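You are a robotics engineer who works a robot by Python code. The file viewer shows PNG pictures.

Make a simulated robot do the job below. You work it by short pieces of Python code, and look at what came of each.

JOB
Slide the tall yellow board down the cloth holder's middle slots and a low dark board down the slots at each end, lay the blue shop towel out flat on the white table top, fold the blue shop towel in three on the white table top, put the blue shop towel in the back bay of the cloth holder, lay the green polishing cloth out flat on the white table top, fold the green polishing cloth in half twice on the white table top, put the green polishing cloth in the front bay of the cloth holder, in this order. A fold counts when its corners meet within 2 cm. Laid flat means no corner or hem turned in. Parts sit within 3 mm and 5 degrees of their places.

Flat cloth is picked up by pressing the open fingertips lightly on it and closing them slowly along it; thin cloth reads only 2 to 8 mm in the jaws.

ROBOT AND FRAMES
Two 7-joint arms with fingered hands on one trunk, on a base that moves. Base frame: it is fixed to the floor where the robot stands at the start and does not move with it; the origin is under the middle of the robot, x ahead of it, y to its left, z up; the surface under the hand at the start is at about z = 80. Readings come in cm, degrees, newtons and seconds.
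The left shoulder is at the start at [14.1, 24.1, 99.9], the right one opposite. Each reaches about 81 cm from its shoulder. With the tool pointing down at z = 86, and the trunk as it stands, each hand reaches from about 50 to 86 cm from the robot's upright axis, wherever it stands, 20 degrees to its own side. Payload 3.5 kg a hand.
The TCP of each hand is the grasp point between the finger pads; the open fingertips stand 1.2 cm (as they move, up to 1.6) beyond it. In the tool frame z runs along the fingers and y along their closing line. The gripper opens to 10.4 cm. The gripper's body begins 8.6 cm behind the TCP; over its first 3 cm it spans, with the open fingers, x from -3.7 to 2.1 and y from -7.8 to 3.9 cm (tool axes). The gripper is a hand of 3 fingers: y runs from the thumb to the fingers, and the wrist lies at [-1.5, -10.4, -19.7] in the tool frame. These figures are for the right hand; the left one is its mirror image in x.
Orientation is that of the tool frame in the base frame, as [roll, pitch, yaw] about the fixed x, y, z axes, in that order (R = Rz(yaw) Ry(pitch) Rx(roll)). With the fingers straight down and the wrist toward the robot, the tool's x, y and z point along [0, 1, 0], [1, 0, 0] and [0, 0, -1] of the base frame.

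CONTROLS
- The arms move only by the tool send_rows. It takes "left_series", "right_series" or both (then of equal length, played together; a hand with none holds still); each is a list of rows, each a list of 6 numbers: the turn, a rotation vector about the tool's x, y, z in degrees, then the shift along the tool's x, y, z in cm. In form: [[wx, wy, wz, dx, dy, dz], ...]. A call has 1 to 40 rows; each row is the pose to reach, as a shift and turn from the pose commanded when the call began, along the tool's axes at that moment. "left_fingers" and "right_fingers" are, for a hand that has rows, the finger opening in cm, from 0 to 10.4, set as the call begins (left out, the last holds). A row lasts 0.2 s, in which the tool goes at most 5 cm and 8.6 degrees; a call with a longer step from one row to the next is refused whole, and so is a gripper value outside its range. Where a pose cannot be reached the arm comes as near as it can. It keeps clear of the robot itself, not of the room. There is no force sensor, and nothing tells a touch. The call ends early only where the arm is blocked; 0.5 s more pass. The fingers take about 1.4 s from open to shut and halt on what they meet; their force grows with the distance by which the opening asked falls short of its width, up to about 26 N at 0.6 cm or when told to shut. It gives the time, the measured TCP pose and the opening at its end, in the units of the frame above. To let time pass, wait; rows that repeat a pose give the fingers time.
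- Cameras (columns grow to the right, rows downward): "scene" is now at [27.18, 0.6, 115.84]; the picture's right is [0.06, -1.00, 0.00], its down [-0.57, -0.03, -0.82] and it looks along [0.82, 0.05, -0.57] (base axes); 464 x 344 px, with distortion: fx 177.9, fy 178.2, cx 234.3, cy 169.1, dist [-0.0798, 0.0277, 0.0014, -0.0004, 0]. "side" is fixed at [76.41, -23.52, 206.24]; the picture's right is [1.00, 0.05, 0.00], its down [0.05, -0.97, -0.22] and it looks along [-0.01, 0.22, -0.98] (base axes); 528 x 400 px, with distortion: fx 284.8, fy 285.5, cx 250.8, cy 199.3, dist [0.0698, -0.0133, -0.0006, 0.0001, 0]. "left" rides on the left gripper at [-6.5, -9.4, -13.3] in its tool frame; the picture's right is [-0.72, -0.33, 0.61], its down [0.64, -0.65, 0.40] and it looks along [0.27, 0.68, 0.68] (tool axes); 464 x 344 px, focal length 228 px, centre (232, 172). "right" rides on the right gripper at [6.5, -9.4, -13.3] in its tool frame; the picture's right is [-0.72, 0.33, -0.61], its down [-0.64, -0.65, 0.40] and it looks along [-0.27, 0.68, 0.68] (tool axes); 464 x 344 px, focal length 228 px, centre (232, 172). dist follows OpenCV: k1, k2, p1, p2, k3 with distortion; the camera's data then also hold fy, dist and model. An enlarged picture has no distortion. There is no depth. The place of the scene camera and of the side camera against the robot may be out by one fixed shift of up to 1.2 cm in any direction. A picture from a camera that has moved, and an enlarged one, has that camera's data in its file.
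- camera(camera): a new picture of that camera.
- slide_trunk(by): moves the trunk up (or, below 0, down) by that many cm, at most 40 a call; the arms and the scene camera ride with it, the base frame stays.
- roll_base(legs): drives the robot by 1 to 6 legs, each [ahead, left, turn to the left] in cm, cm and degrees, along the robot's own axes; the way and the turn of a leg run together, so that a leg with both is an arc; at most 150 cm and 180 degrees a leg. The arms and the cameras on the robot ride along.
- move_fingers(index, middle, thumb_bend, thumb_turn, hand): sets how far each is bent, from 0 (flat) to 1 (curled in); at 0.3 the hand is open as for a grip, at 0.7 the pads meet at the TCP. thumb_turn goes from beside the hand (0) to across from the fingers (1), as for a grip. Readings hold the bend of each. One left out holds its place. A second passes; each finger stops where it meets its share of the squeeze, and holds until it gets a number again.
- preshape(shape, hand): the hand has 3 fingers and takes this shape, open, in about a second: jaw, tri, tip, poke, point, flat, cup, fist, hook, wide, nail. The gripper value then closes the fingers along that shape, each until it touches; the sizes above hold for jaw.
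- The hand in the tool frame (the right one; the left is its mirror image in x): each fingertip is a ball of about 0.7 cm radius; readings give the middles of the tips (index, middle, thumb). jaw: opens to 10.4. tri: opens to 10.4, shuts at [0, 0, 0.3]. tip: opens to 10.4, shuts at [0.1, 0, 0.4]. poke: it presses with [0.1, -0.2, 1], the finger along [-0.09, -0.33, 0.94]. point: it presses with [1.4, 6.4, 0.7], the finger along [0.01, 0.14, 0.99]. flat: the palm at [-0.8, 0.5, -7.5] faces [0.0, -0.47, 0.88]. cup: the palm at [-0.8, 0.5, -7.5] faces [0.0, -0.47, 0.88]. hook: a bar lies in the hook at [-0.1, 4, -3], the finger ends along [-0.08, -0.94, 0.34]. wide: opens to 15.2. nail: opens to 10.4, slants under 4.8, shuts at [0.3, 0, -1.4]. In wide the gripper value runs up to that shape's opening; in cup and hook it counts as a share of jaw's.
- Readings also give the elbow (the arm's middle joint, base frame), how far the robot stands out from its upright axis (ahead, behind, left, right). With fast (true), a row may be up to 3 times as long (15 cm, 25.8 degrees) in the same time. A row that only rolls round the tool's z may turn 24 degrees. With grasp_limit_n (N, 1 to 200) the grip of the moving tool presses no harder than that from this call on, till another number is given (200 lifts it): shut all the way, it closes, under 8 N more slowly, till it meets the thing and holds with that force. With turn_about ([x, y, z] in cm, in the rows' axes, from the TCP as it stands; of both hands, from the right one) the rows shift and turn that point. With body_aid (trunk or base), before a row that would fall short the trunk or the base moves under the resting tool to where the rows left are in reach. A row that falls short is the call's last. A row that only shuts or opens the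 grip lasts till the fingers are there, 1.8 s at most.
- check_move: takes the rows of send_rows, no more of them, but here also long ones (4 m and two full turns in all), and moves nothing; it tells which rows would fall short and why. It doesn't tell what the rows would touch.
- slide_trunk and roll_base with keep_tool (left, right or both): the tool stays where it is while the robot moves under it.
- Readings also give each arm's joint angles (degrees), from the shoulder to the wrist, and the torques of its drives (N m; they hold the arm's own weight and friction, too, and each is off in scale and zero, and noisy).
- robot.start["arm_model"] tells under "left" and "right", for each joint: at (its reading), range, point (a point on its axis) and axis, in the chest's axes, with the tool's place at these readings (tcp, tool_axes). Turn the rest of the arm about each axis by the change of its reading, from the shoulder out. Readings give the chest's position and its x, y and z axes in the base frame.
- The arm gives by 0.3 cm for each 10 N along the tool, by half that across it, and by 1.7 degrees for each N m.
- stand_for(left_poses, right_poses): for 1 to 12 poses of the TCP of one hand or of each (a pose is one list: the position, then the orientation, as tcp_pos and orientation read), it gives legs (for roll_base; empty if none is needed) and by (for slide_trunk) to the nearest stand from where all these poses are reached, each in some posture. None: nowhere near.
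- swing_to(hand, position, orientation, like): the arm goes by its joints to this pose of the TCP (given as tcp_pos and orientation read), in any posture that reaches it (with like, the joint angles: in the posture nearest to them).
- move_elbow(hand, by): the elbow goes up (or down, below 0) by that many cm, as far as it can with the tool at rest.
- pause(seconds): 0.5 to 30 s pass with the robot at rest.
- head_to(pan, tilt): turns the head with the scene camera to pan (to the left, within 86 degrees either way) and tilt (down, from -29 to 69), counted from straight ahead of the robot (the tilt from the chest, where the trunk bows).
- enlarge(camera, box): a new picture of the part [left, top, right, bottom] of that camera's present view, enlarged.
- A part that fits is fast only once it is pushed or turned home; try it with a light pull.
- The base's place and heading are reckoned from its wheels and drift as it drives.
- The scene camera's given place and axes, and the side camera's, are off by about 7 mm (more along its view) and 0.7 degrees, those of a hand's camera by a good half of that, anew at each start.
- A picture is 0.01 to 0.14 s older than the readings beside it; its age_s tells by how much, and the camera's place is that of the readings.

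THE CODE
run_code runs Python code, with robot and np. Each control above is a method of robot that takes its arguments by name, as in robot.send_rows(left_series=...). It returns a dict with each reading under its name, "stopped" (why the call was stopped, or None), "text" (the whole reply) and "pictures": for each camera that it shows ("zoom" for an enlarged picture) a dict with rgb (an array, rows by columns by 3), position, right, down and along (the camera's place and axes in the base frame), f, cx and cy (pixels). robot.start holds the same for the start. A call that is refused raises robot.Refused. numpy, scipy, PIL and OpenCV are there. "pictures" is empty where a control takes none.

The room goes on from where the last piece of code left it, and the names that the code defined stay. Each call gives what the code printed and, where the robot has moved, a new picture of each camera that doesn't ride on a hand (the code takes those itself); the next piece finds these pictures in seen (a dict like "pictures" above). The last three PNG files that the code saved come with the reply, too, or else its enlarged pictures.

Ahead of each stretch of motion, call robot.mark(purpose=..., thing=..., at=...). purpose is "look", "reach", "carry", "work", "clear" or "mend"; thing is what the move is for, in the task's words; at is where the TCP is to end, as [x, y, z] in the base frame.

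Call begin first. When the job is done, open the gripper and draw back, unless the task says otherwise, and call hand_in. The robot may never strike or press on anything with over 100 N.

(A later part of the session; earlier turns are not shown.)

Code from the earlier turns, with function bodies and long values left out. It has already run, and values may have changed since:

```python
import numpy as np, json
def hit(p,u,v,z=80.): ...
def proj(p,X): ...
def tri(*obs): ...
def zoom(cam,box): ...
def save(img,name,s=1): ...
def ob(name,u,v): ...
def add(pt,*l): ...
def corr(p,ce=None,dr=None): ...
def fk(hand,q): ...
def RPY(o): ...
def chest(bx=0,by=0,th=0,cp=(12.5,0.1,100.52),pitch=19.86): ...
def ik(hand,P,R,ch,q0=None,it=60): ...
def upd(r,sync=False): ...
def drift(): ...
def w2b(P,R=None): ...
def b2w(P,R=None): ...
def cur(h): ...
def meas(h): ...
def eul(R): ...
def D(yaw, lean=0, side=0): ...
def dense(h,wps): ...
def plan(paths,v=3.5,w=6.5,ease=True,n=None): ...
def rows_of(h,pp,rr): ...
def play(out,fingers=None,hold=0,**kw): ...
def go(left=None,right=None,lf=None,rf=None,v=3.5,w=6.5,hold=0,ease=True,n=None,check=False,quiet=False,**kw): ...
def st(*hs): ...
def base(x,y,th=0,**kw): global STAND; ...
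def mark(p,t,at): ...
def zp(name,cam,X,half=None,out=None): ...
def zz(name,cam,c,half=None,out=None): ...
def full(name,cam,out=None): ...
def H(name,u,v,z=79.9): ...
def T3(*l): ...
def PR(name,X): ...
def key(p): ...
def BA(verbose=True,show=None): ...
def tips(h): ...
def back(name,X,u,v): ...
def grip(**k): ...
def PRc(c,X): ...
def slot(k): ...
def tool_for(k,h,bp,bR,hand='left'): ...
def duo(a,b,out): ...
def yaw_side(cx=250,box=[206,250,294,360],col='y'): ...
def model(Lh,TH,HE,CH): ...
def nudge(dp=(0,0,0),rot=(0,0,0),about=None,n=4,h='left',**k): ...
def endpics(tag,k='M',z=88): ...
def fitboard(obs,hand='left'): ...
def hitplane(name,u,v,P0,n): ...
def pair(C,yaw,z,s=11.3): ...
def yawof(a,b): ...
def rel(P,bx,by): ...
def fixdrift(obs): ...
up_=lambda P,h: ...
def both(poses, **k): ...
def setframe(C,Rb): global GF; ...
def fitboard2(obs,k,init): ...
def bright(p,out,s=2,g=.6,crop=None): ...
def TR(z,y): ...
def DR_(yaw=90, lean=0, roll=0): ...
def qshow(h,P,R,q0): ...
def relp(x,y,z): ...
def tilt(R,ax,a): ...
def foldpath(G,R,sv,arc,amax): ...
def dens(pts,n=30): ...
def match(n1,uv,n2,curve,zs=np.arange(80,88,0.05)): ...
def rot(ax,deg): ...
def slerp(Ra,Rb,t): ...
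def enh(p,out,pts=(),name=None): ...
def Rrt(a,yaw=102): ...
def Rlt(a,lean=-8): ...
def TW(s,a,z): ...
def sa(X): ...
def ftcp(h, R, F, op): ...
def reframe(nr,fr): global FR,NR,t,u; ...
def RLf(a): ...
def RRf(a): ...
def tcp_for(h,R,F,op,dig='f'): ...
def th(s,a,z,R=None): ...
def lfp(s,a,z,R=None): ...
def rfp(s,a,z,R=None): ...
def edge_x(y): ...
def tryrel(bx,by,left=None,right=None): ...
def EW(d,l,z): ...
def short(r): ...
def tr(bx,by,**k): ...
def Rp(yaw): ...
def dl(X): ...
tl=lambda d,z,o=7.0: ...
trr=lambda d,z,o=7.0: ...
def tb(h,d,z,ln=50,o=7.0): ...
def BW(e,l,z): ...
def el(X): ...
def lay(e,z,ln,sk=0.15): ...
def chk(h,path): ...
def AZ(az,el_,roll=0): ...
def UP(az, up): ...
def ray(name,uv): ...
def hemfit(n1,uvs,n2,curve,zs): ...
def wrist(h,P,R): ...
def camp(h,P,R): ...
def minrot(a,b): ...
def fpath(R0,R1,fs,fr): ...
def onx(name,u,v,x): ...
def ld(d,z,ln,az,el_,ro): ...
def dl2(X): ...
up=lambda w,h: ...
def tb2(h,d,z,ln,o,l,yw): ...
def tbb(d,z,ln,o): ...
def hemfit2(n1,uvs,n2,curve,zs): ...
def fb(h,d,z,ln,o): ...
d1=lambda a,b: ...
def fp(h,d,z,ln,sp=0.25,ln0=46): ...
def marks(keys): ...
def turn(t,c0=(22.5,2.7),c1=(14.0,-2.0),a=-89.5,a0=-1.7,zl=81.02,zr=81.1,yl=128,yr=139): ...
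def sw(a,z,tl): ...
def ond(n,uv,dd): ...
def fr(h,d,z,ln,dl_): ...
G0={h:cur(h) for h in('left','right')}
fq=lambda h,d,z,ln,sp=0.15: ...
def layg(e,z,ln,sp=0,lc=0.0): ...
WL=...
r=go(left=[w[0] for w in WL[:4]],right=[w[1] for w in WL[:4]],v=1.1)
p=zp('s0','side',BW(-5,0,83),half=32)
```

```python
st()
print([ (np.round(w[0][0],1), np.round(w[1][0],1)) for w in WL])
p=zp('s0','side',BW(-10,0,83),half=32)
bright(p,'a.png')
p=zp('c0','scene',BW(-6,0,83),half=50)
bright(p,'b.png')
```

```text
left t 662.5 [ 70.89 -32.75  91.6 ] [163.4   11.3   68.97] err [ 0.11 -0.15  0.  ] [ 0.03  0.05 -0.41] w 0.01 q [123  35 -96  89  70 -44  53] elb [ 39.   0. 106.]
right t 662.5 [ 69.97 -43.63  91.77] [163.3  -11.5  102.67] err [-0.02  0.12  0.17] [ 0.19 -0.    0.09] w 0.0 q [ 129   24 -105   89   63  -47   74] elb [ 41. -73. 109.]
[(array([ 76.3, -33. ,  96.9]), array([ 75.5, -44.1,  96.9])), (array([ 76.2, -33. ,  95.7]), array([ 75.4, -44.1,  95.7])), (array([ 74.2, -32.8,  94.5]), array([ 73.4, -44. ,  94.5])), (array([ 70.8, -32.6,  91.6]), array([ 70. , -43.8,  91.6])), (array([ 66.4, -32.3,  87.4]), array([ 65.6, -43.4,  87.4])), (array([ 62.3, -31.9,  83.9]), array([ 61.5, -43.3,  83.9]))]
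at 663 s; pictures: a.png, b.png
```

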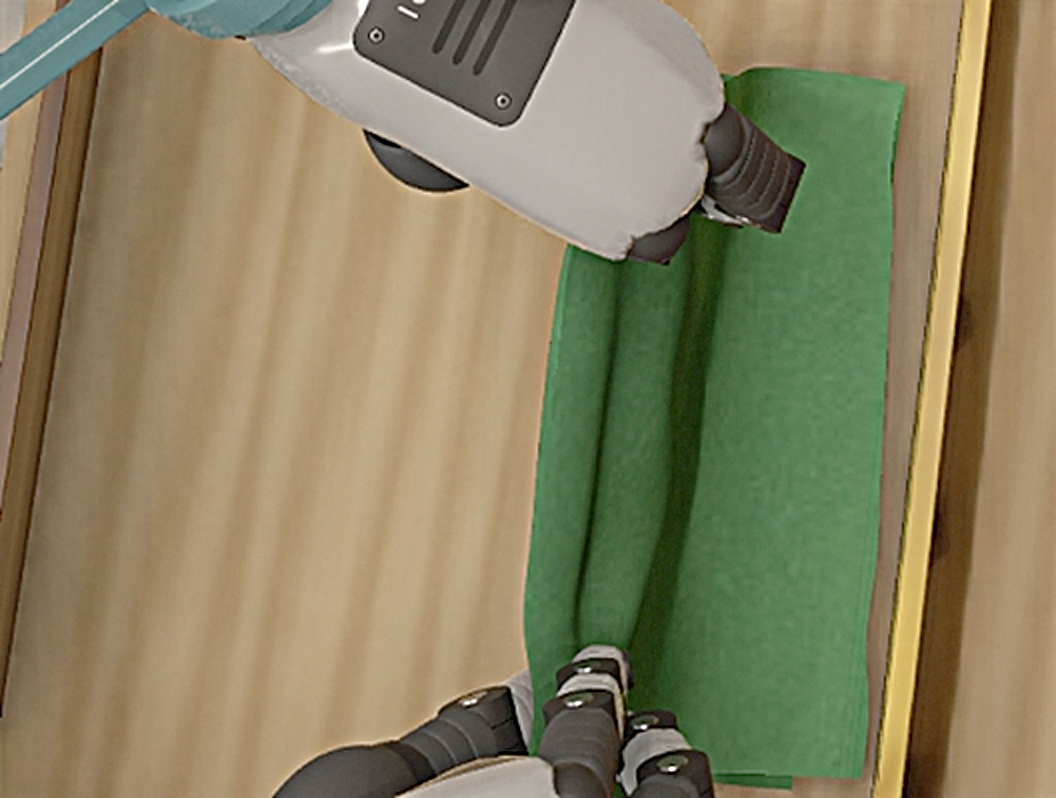

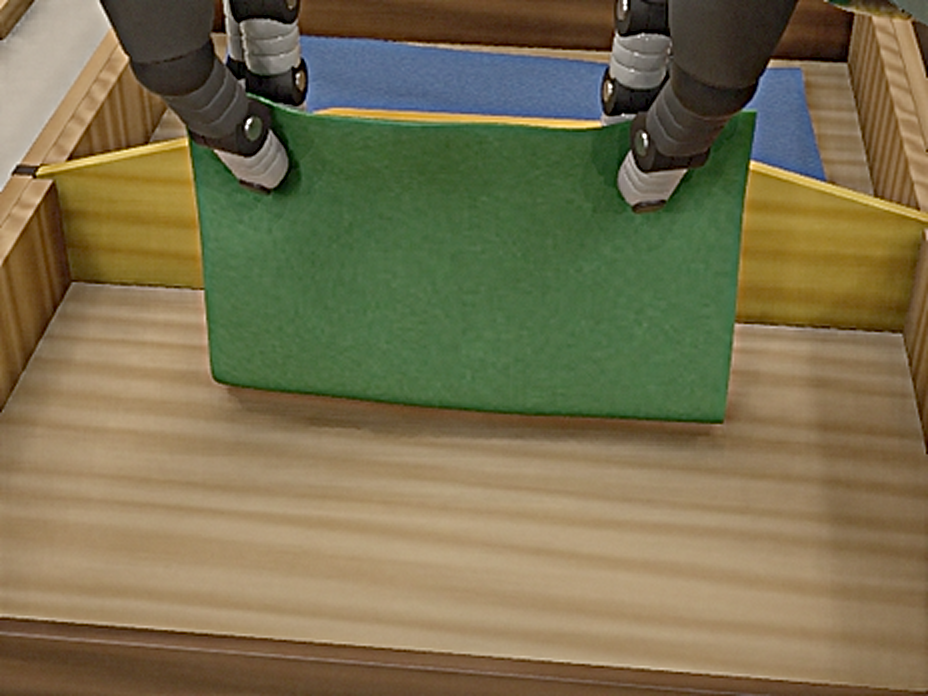

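```python
mark('carry','green polishing cloth',WL[5][1][0])
go(left=[WL[4][0]],right=[WL[4][1]],v=1.1)
p=zp('s0','side',BW(-10,0,83),half=32)
bright(p,'a.png')
p=zp('c0','scene',BW(-9,0,83),half=60)
bright(p,'b.png')
p=full('r0','right'); bright(p,'c.png')
```

```text
left t 664.5 [ 66.51 -32.49  87.36] [165.8   12.4   69.77] err [ 0.12 -0.2  -0.04] [-0.39 -0.36 -0.1 ] w 0.01 q [121  40 -98 101  62 -46  64] elb [ 38.   3. 104.]
right t 664.5 [ 65.62 -43.25  87.42] [165.9  -12.2  102.07] err [0.02 0.19 0.02] [ 0.12 -0.36  0.01] w 0.0 q [ 126   28 -105  100   55  -50   84] elb [ 41. -74. 107.]
at 665 s; pictures: scene, side, a.png, b.png, c.png
```

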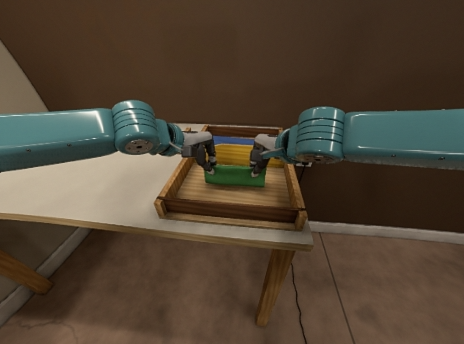

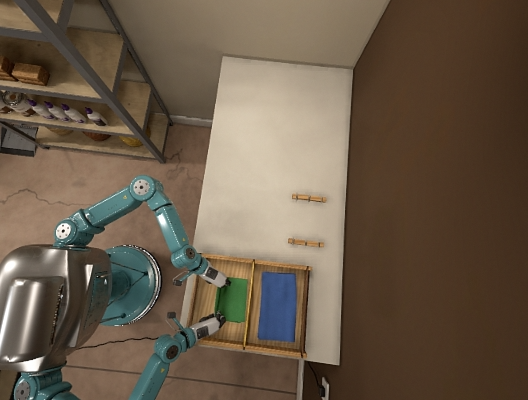

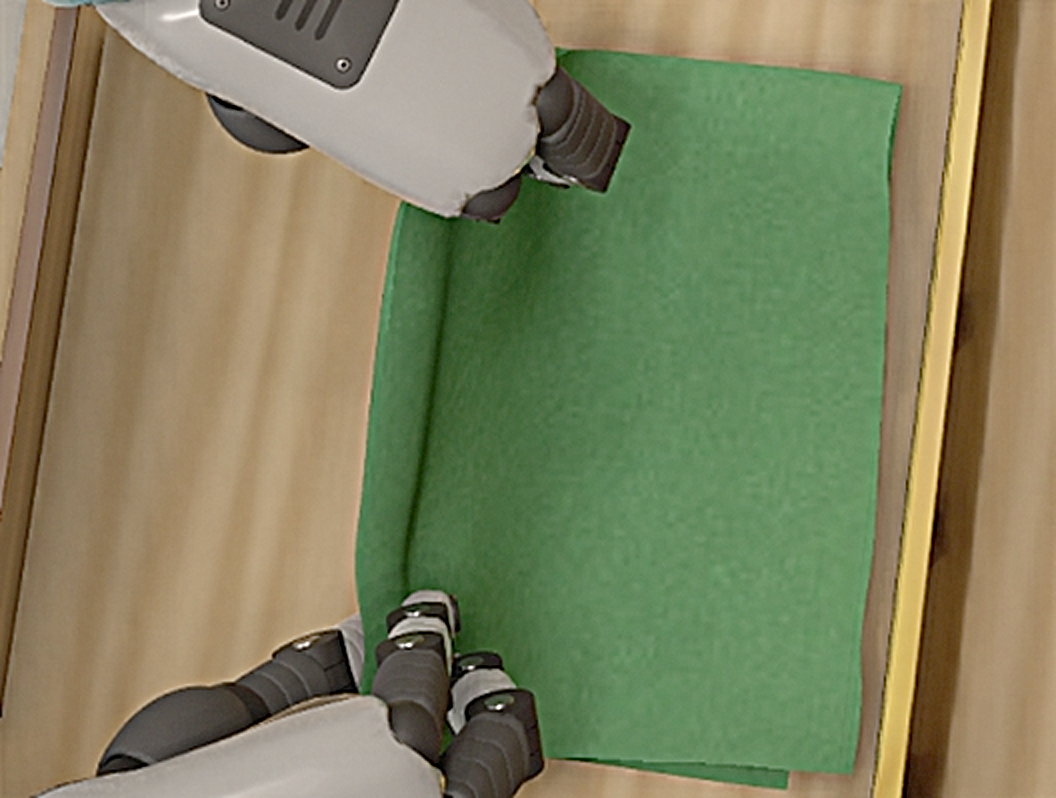

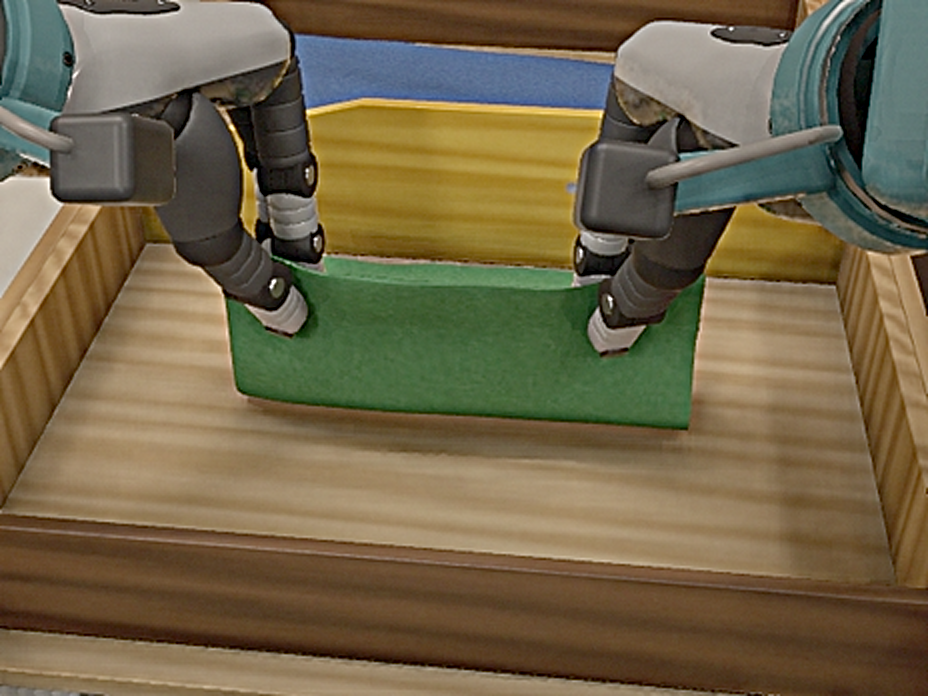

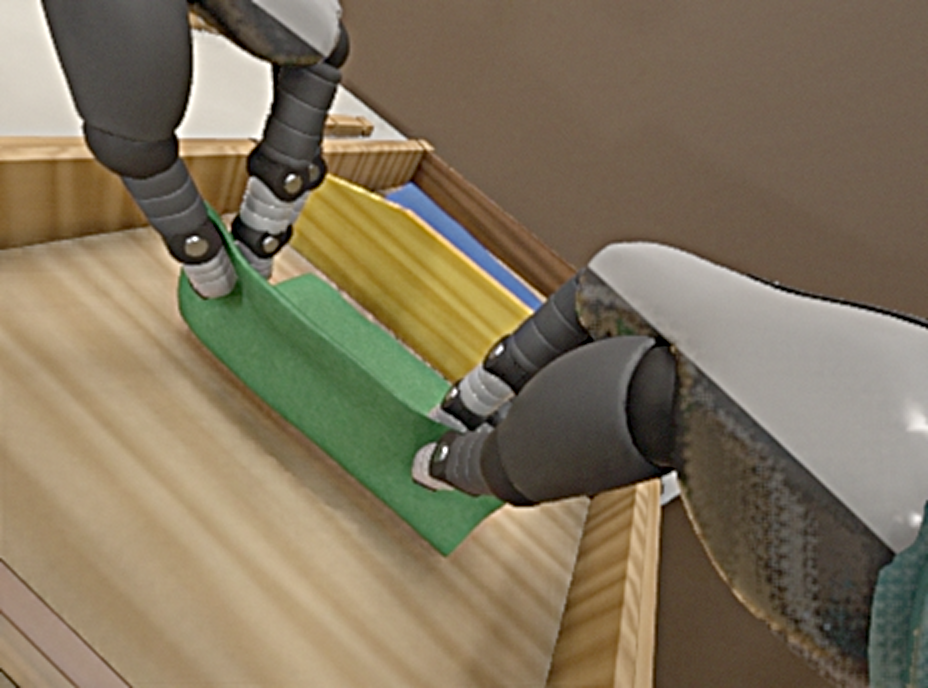

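```python
print(el(H('s0',853,773,81.3)),el(H('s0',787,787,81.05)))
go(left=[WL[5][0]],right=[WL[5][1]],v=1.1)
p=zp('s0','side',BW(-10,0,83),half=32)
bright(p,'a.png')
p=zp('c0','scene',BW(-9,0,83),half=60)
bright(p,'b.png')
p=full('r0','right'); bright(p,'c.png')
```

```text
[-0.8  -7.92 81.3 ] [-2.38 -8.47 81.05]
left t 666.1 [ 62.53 -32.09  84.05] [171.1   13.5   70.77] err [ 0.22 -0.24  0.15] [-0.05 -0.11 -0.27] w 0.01 q [118  42 -99 108  61 -48  67] elb [ 37.   4. 103.]
right t 666.1 [ 61.68 -43.06  83.93] [170.9  -13.5  100.87] err [0.18 0.24 0.03] [ 0.07 -0.31 -0.08] w 0.0 q [ 124   29 -106  107   54  -53   89] elb [ 41. -75. 106.]
at 666 s; pictures: scene, side, a.png, b.png, c.png
```

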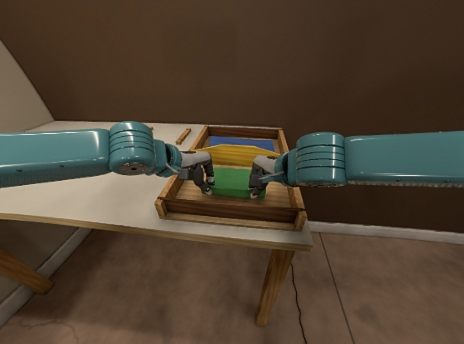

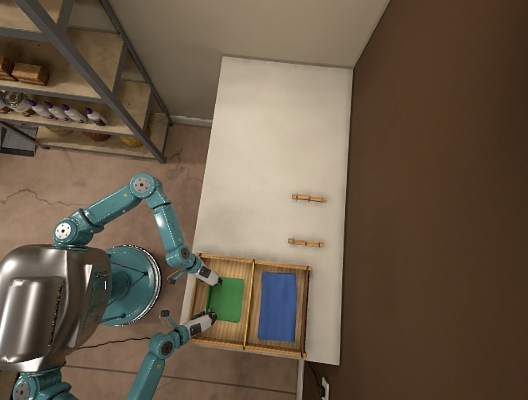

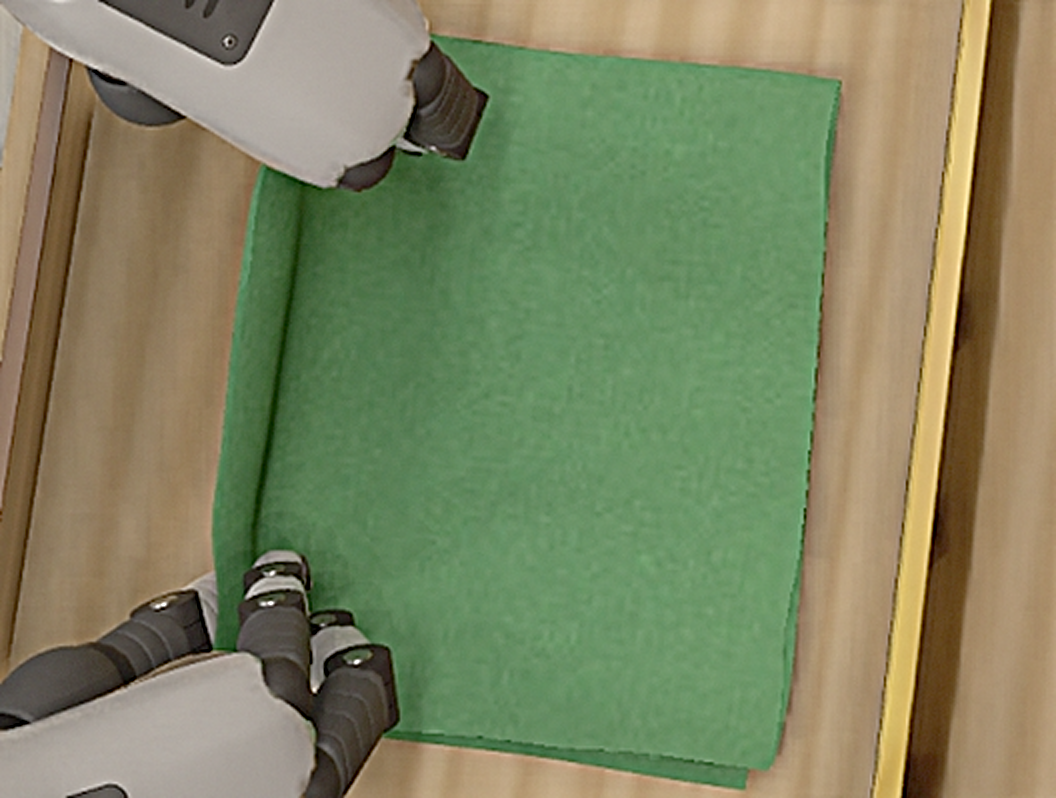

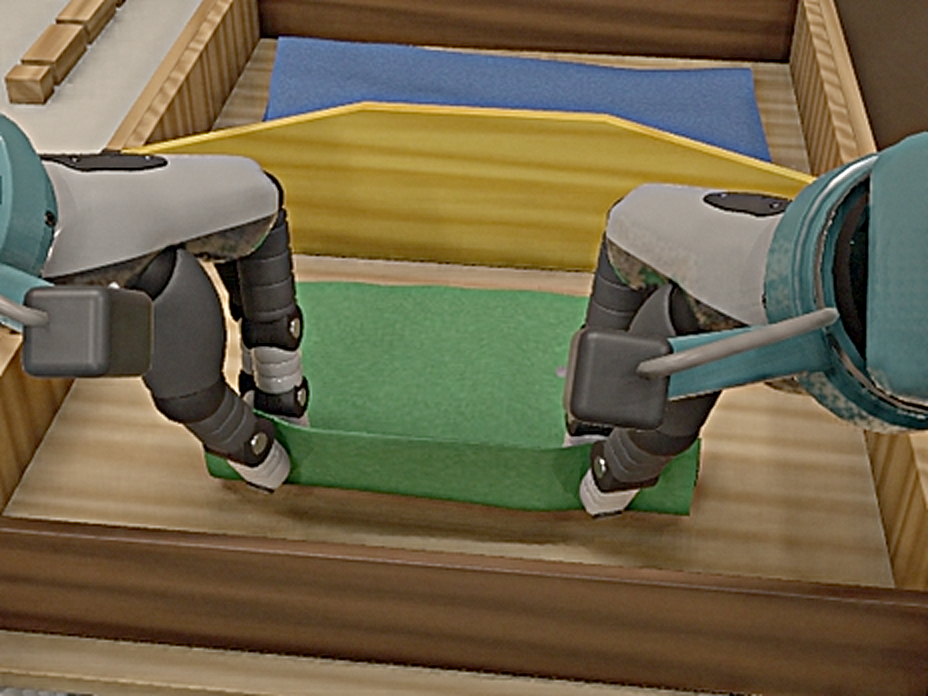

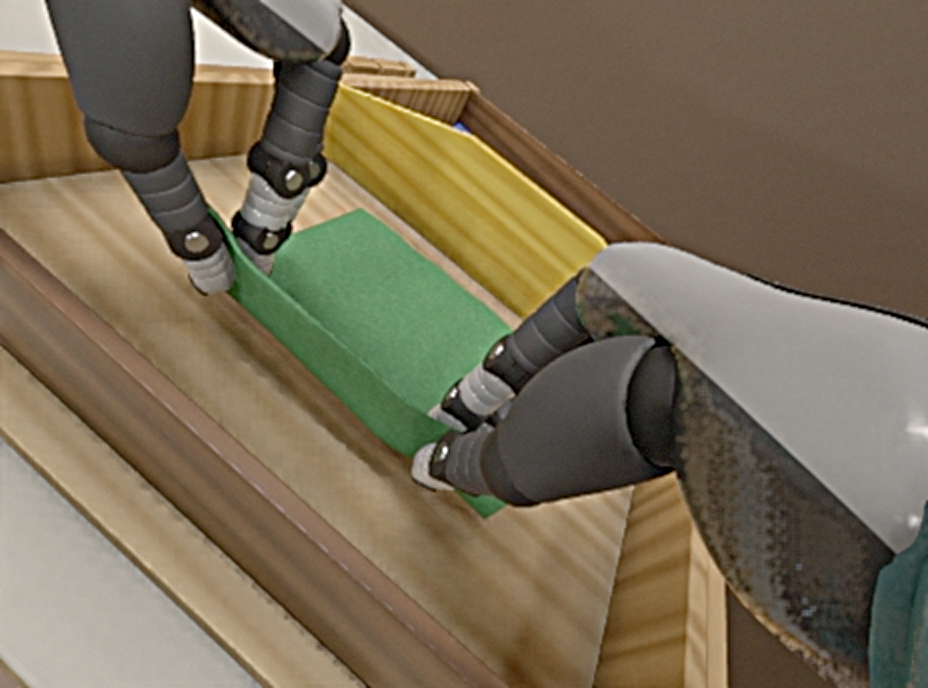

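```python
print(el(H('s0',768,768,81.3)),el(H('s0',745,787,81.05)),el(H('s0',840,80,81.3)))
for h in ('left','right'): print(h,[np.round(el(t),1) for t in tips(h)])
mark('clear','green polishing cloth',cur('right')[0])
go(left=[cur('left')],right=[cur('right')],lf=5.5,rf=5.5,n=1)
for h in ('left','right'): print(h,[np.round(el(t),1) for t in tips(h)])
p=zp('s0','side',BW(-10,0,83),half=32)
bright(p,'a.png')
p=zp('c0','scene',BW(-9,0,83),half=60)
bright(p,'b.png')
p=full('r0','right'); bright(p,'c.png')
```

```text
[-2.89 -8.05 81.3 ] [-3.4  -8.59 81.05] [-3.15  8.36 81.3 ]
left [array([-15.2,   5.2,  83.7]), array([-14.8,   6.3,  83.5]), array([-16.5,   5.8,  83.5])]
right [array([-15. ,  -4.8,  83.6]), array([-14.9,  -6.3,  83.3]), array([-16.4,  -5.6,  83.4])]
left t 667.3 [ 62.53 -31.88  83.81] [171.2   13.2   70.87] err [ 0.22 -0.03 -0.09] [ 0.26 -0.12 -0.19] w 5.43 q [118  43 -99 108  61 -48  67] elb [ 37.   4. 103.]
right t 667.3 [ 61.66 -43.41  83.79] [171.2  -13.6  100.57] err [ 0.16 -0.11 -0.11] [ 0.11 -0.01 -0.31] w 5.39 q [ 124   29 -106  107   54  -53   89] elb [ 40. -75. 106.]
left [array([-12.2,   4.2,  84.2]), array([-11.9,   6. ,  83.6]), array([-18.8,   6.5,  83. ])]
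right [array([-12.2,  -4.4,  84.1]), array([-11.8,  -6. ,  83.7]), array([-18.9,  -6.6,  83. ])]
at 667 s; pictures: scene, side, a.png, b.png, c.png
```

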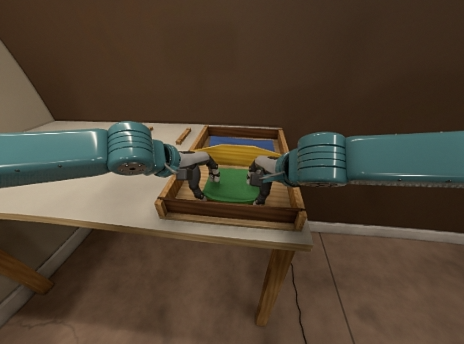

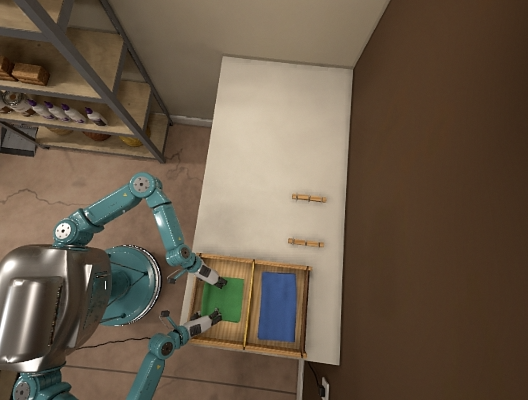

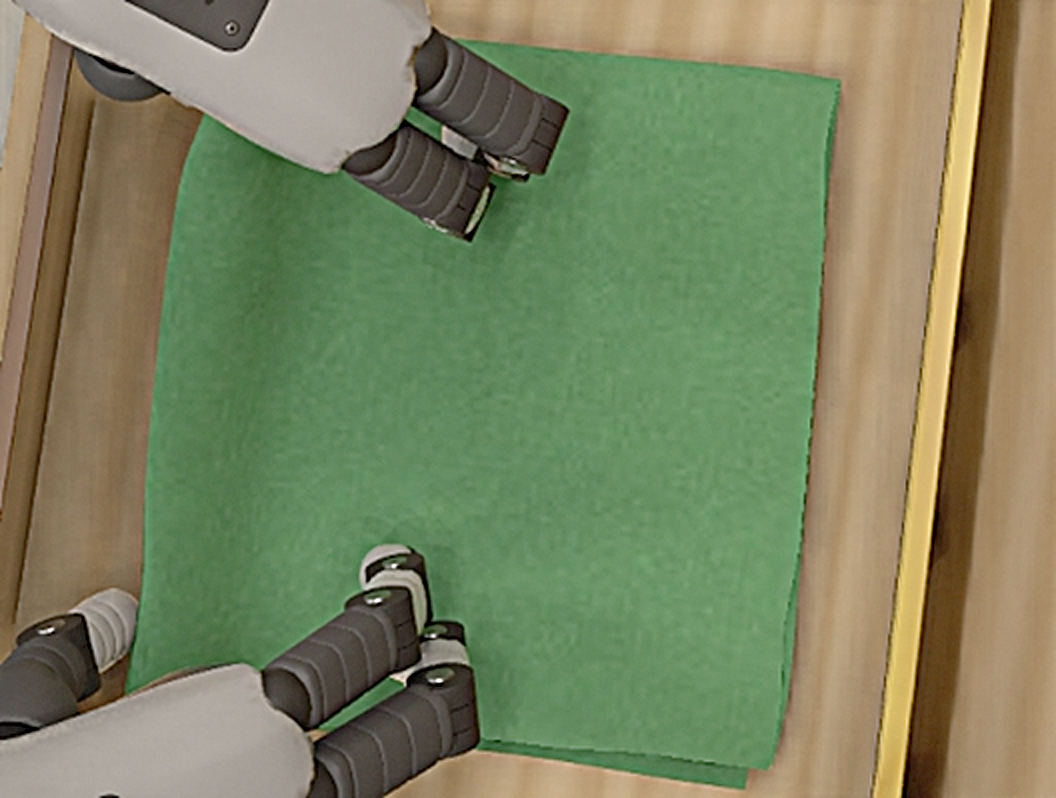

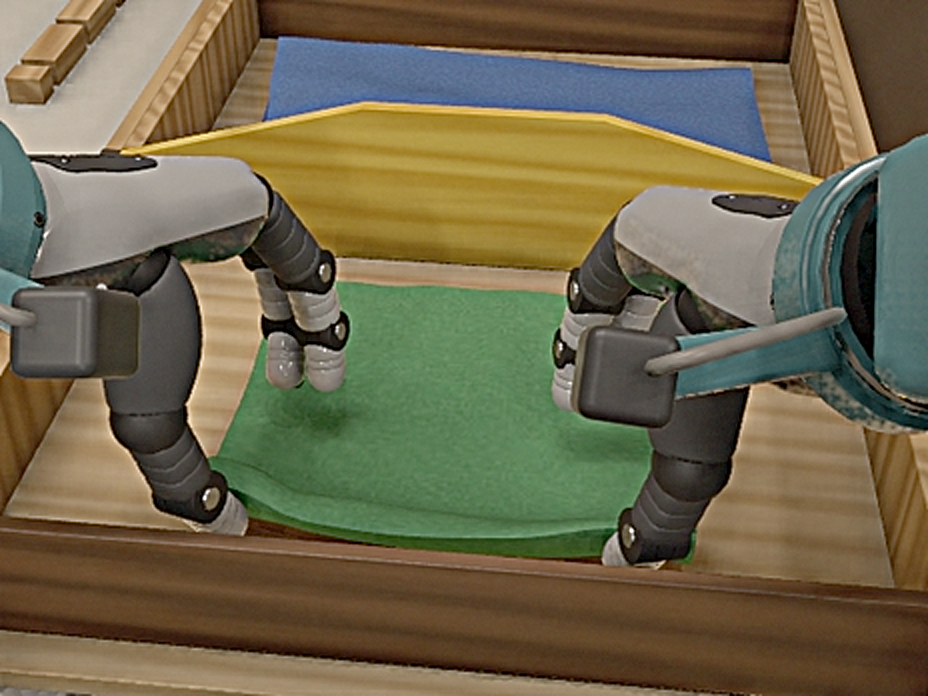

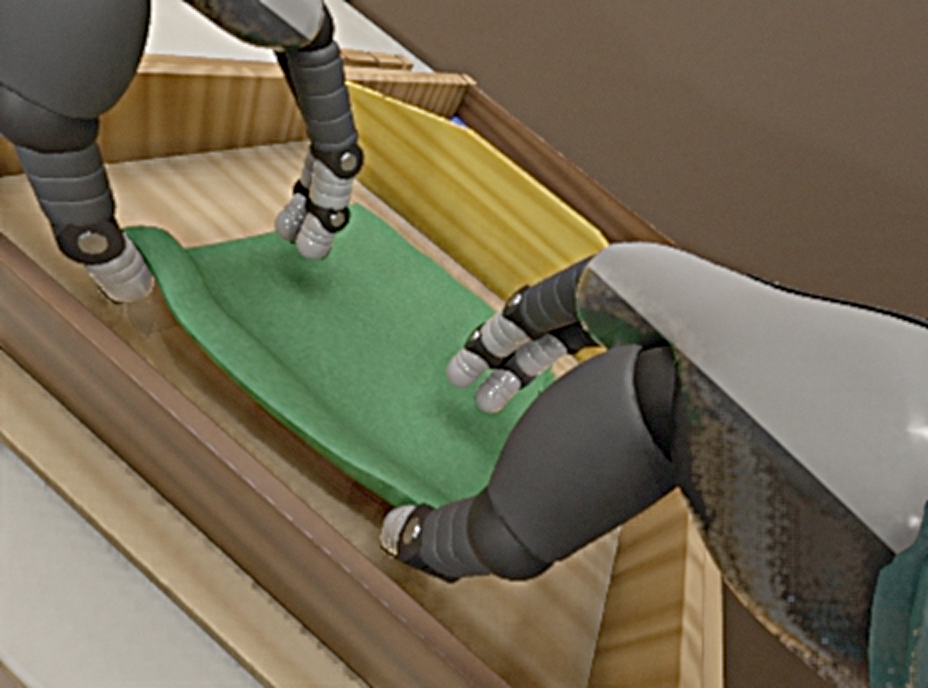

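```python
def sh(h,de,dl_,dz):
    P,R=cur(h); s=1 if h=='left' else -1
    e=el(P); return (BW(e[0]+de,e[1]+s*dl_,e[2]+dz),R)
pl=[sh('left',-.35,.9,1.3),sh('left',-1.0,2.0,3.5),sh('left',-2.5,3.5,7.5)]
pr=[sh('right',-.35,.9,1.3),sh('right',-1.0,2.0,3.5),sh('right',-2.5,3.5,7.5)]
go(left=pl,right=pr,v=1.2,check=True)
mark('clear','green polishing cloth',pr[-1][0])
go(left=pl,right=pr,v=1.2)
p=zp('s0','side',BW(-10,0,83),half=32)
bright(p,'a.png')
p=zp('c0','scene',BW(-9,0,83),half=60)
bright(p,'b.png')
p=full('r0','right'); bright(p,'c.png')
```

```text
check 9 every row is in reach
left fingertips at the last pose, as now bent (base frame): [[63.4, -27.4, 91.7], [63.8, -25.8, 91.3], [56.9, -25.0, 90.6]]
right fingertips at the last pose, as now bent (base frame): [[62.7, -43.0, 91.6], [63.0, -44.6, 91.2], [55.9, -44.8, 90.5]]
left t 669.6 [ 60.18 -28.18  91.37] [171.2   13.2   70.87] err [ 0.12  0.   -0.03] [ 0.26 -0.12 -0.19] w 5.47 q [127  50 -95 113  74 -54  59] elb [ 34.   7. 106.]
right t 669.6 [ 58.81 -46.59  91.35] [171.1  -13.6  100.57] err [ 0.05  0.03 -0.05] [ 0.13 -0.1  -0.34] w 5.4 q [ 134   37 -103  114   67  -57   83] elb [ 38. -79. 110.]
at 670 s; pictures: scene, side, a.png, b.png, c.png
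```

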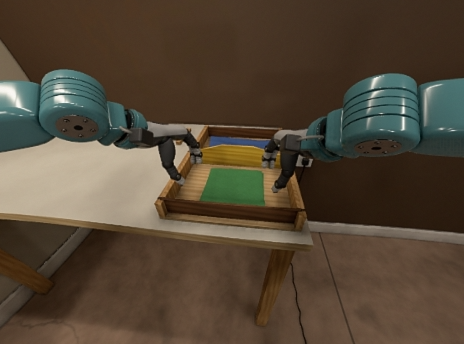

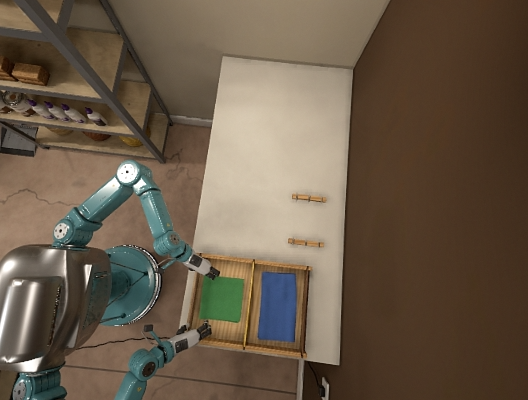

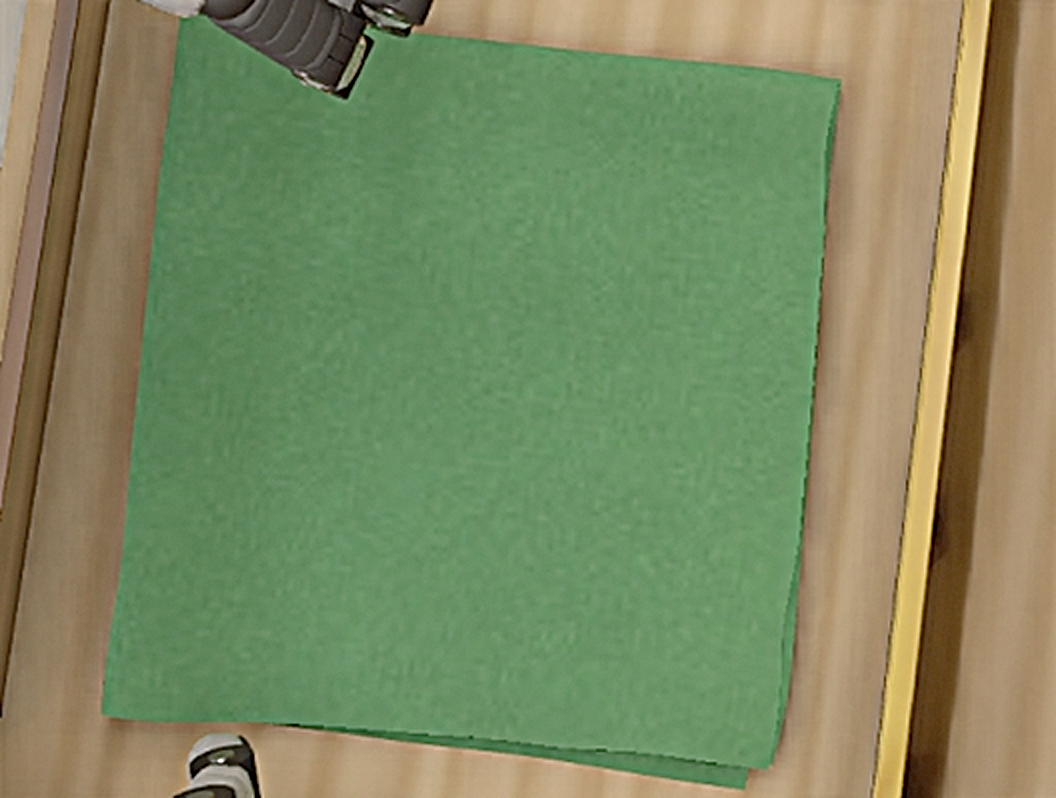

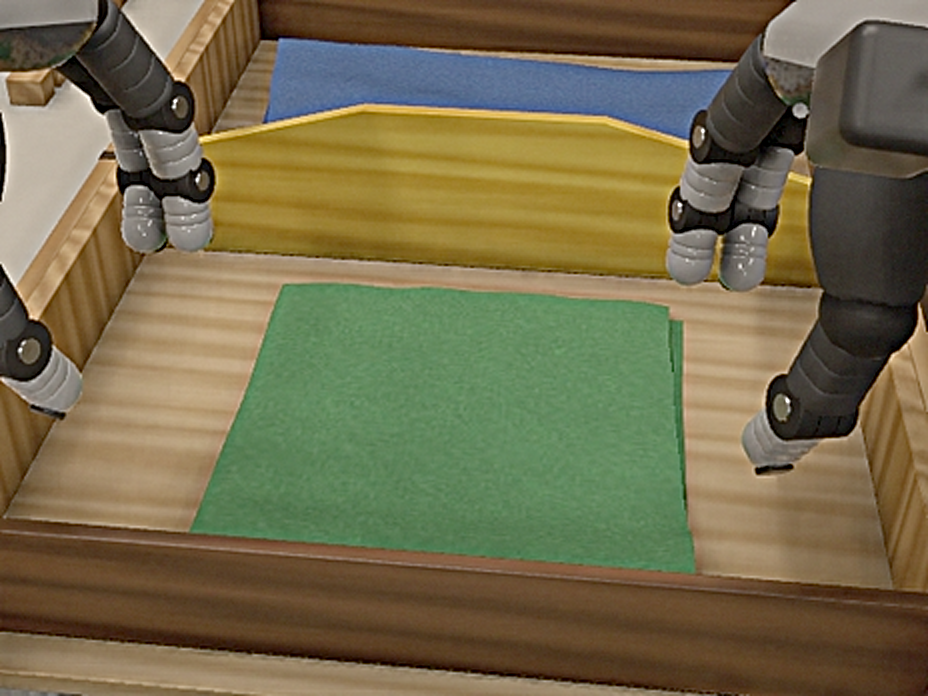

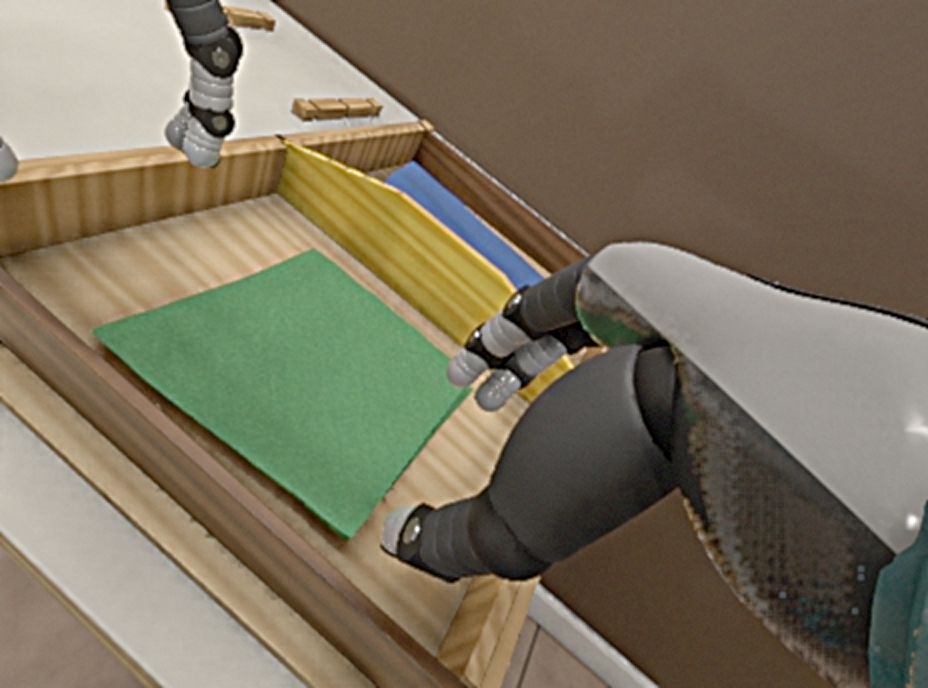

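```python
for n,(u,v) in dict(nr=(103,716),nl=(180,15),fl=(840,80),frtop=(768,768),frbot=(745,787)).items(): print(n,el(H('s0',u,v,81.3)))
X=BW(-4,-8.2,81.2)
p=zp('s1','side',X,half=12); bright(p,'a.png')
p=zp('c1','scene',X,half=14); bright(p,'b.png')
p=zp('l1','left',X,half=40); bright(p,'c.png')
```

```text
nr [-19.32  -8.78  81.3 ]
nl [-20.     7.97  81.3 ]
fl [-3.15  8.36 81.3 ]
frtop [-2.89 -8.05 81.3 ]
frbot [-3.4  -8.55 81.3 ]
at 670 s; pictures: a.png, b.png, c.png
```

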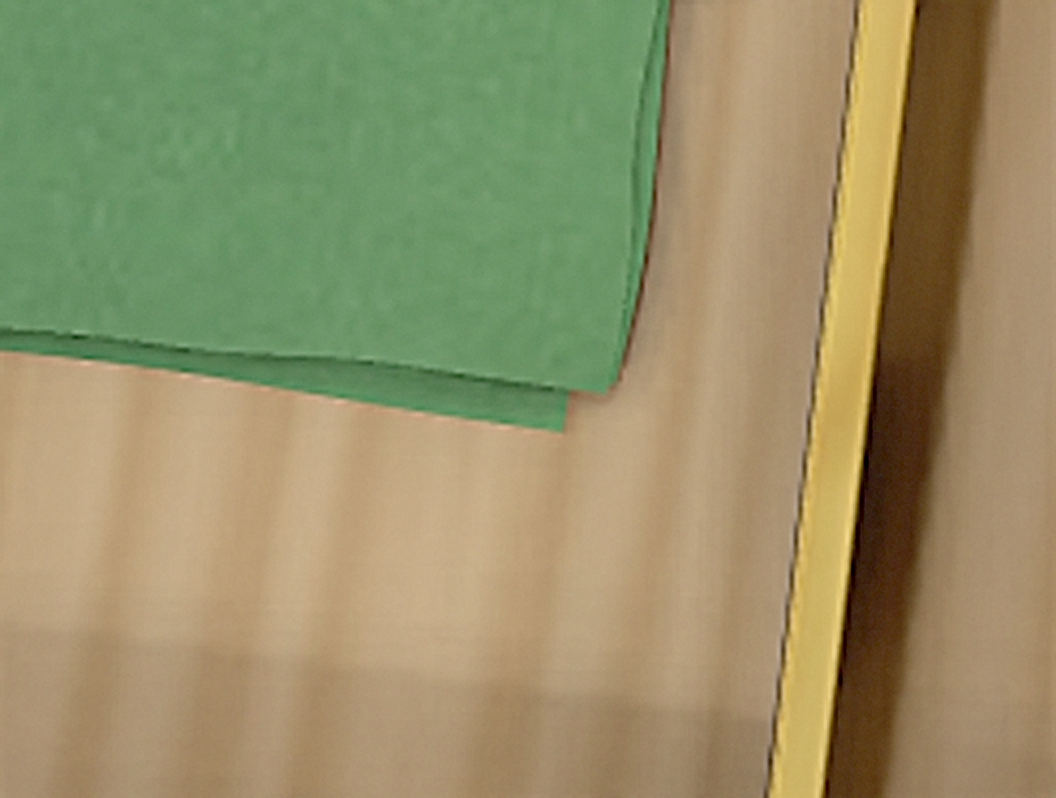

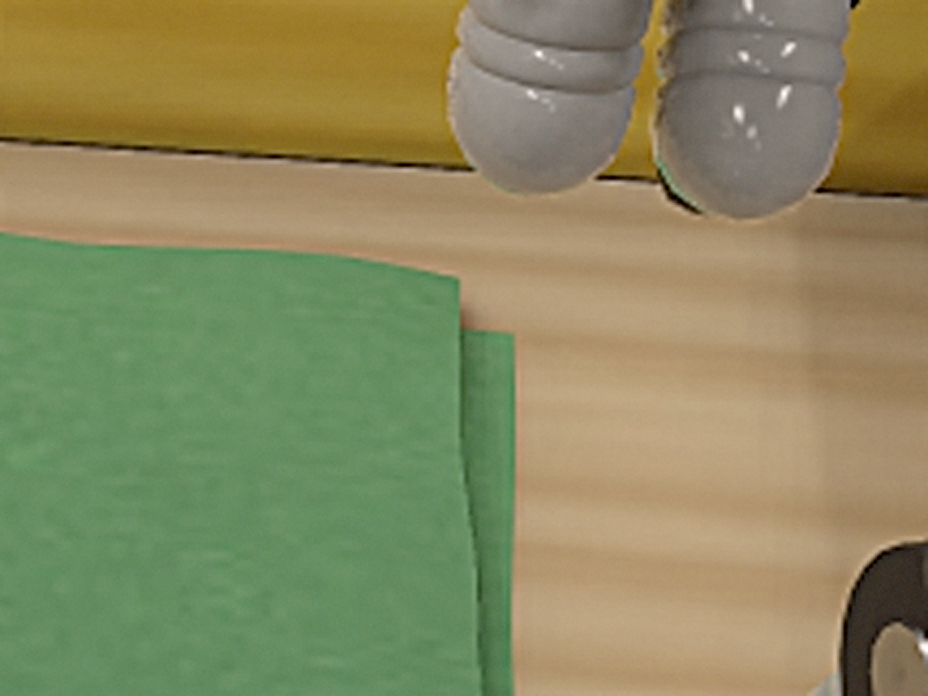

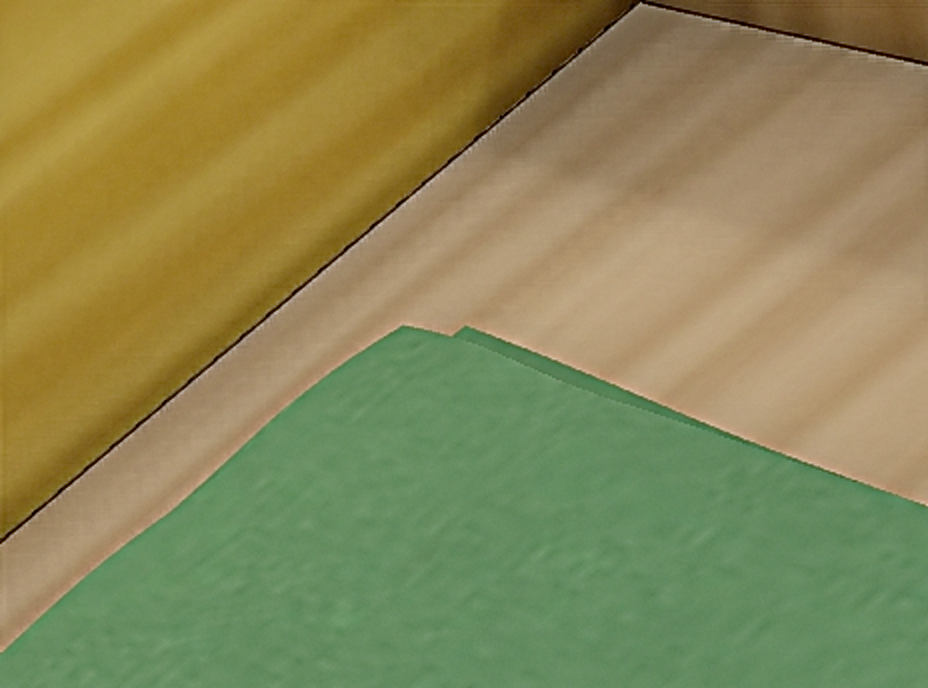

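```python
def sh2(h,de,dl_,dz,lean=0):
    P,R=sh(h,de,dl_,dz); return (P,rot(np.array([0,1.,0]),-lean)@R)
pl=[sh2('left',-5.5,10,7.5,15)]; pr=[sh2('right',-5.5,10,7.5,15)]
print(np.round(pl[0][0],1),np.round(pl[0][1][:,2],2),np.round(cur('left')[1][:,2],2))
r=go(left=pl,right=pr,v=2.5,check=True)
```

```text
[ 55.3 -17.8  98.9] [ 0.32 -0.27 -0.91] [ 0.07 -0.27 -0.96]
check 7 every row is in reach
left fingertips at the last pose, as now bent (base frame): [[58.2, -17.2, 100.0], [58.6, -15.6, 99.7], [52.1, -14.8, 97.3]]
right fingertips at the last pose, as now bent (base frame): [[56.5, -52.7, 100.0], [56.9, -54.3, 99.7], [50.2, -54.5, 97.2]]
at 670 s; pictures: scene, side
```

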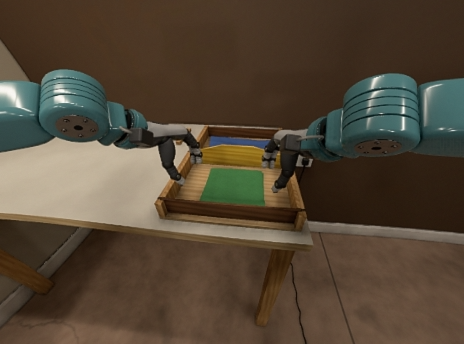

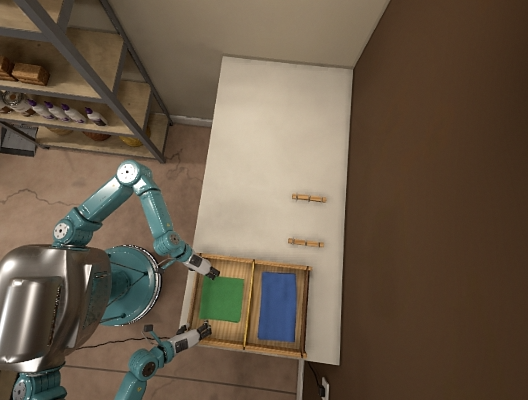

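```python
pl=[sh2('left',-5.5,10,7.5,5)]; pr=[sh2('right',-5.5,10,7.5,5)]
r=go(left=pl,right=pr,v=2.5,check=True)
if 'every row is in reach' not in r['text']:
    pl=[sh2('left',-5.5,10,7.5,15)]; pr=[sh2('right',-5.5,10,7.5,15)]
mark('clear','green polishing cloth',pr[0][0])
go(left=pl,right=pr,lf=10.4,rf=10.4,v=2.5)
p=zp('s0','side',BW(0,0,83),half=75); bright(p,'a.png')
p=zp('c0','scene',BW(-4,0,83),half=95); bright(p,'b.png')
p=zp('r1','right',BW(-5,-8.2,81.2),half=40); bright(p,'c.png')
```

```text
check 7 every row is in reach
left fingertips at the last pose, as now bent (base frame): [[58.3, -17.2, 99.5], [58.7, -15.6, 99.1], [51.9, -14.8, 97.8]]
right fingertips at the last pose, as now bent (base frame): [[56.6, -52.7, 99.4], [57.0, -54.3, 99.1], [50.0, -54.5, 97.7]]
left t 671.4 [ 55.32 -17.74  98.89] [166.5   11.7   69.97] err [ 0.04  0.08 -0.01] [ 0.15  0.05 -0.06] w 10.18 q [136  71 -90 120  89 -60  42] elb [ 25.  13. 106.]
right t 671.4 [ 52.49 -56.19  98.91] [166.1  -12.6  101.67] err [-0.08  0.02  0.01] [ 0.12 -0.07 -0.36] w 9.63 q [145  60 -98 129  78 -62  71] elb [ 28. -88. 111.]
at 677 s; pictures: scene, side, a.png, b.png, c.png
```

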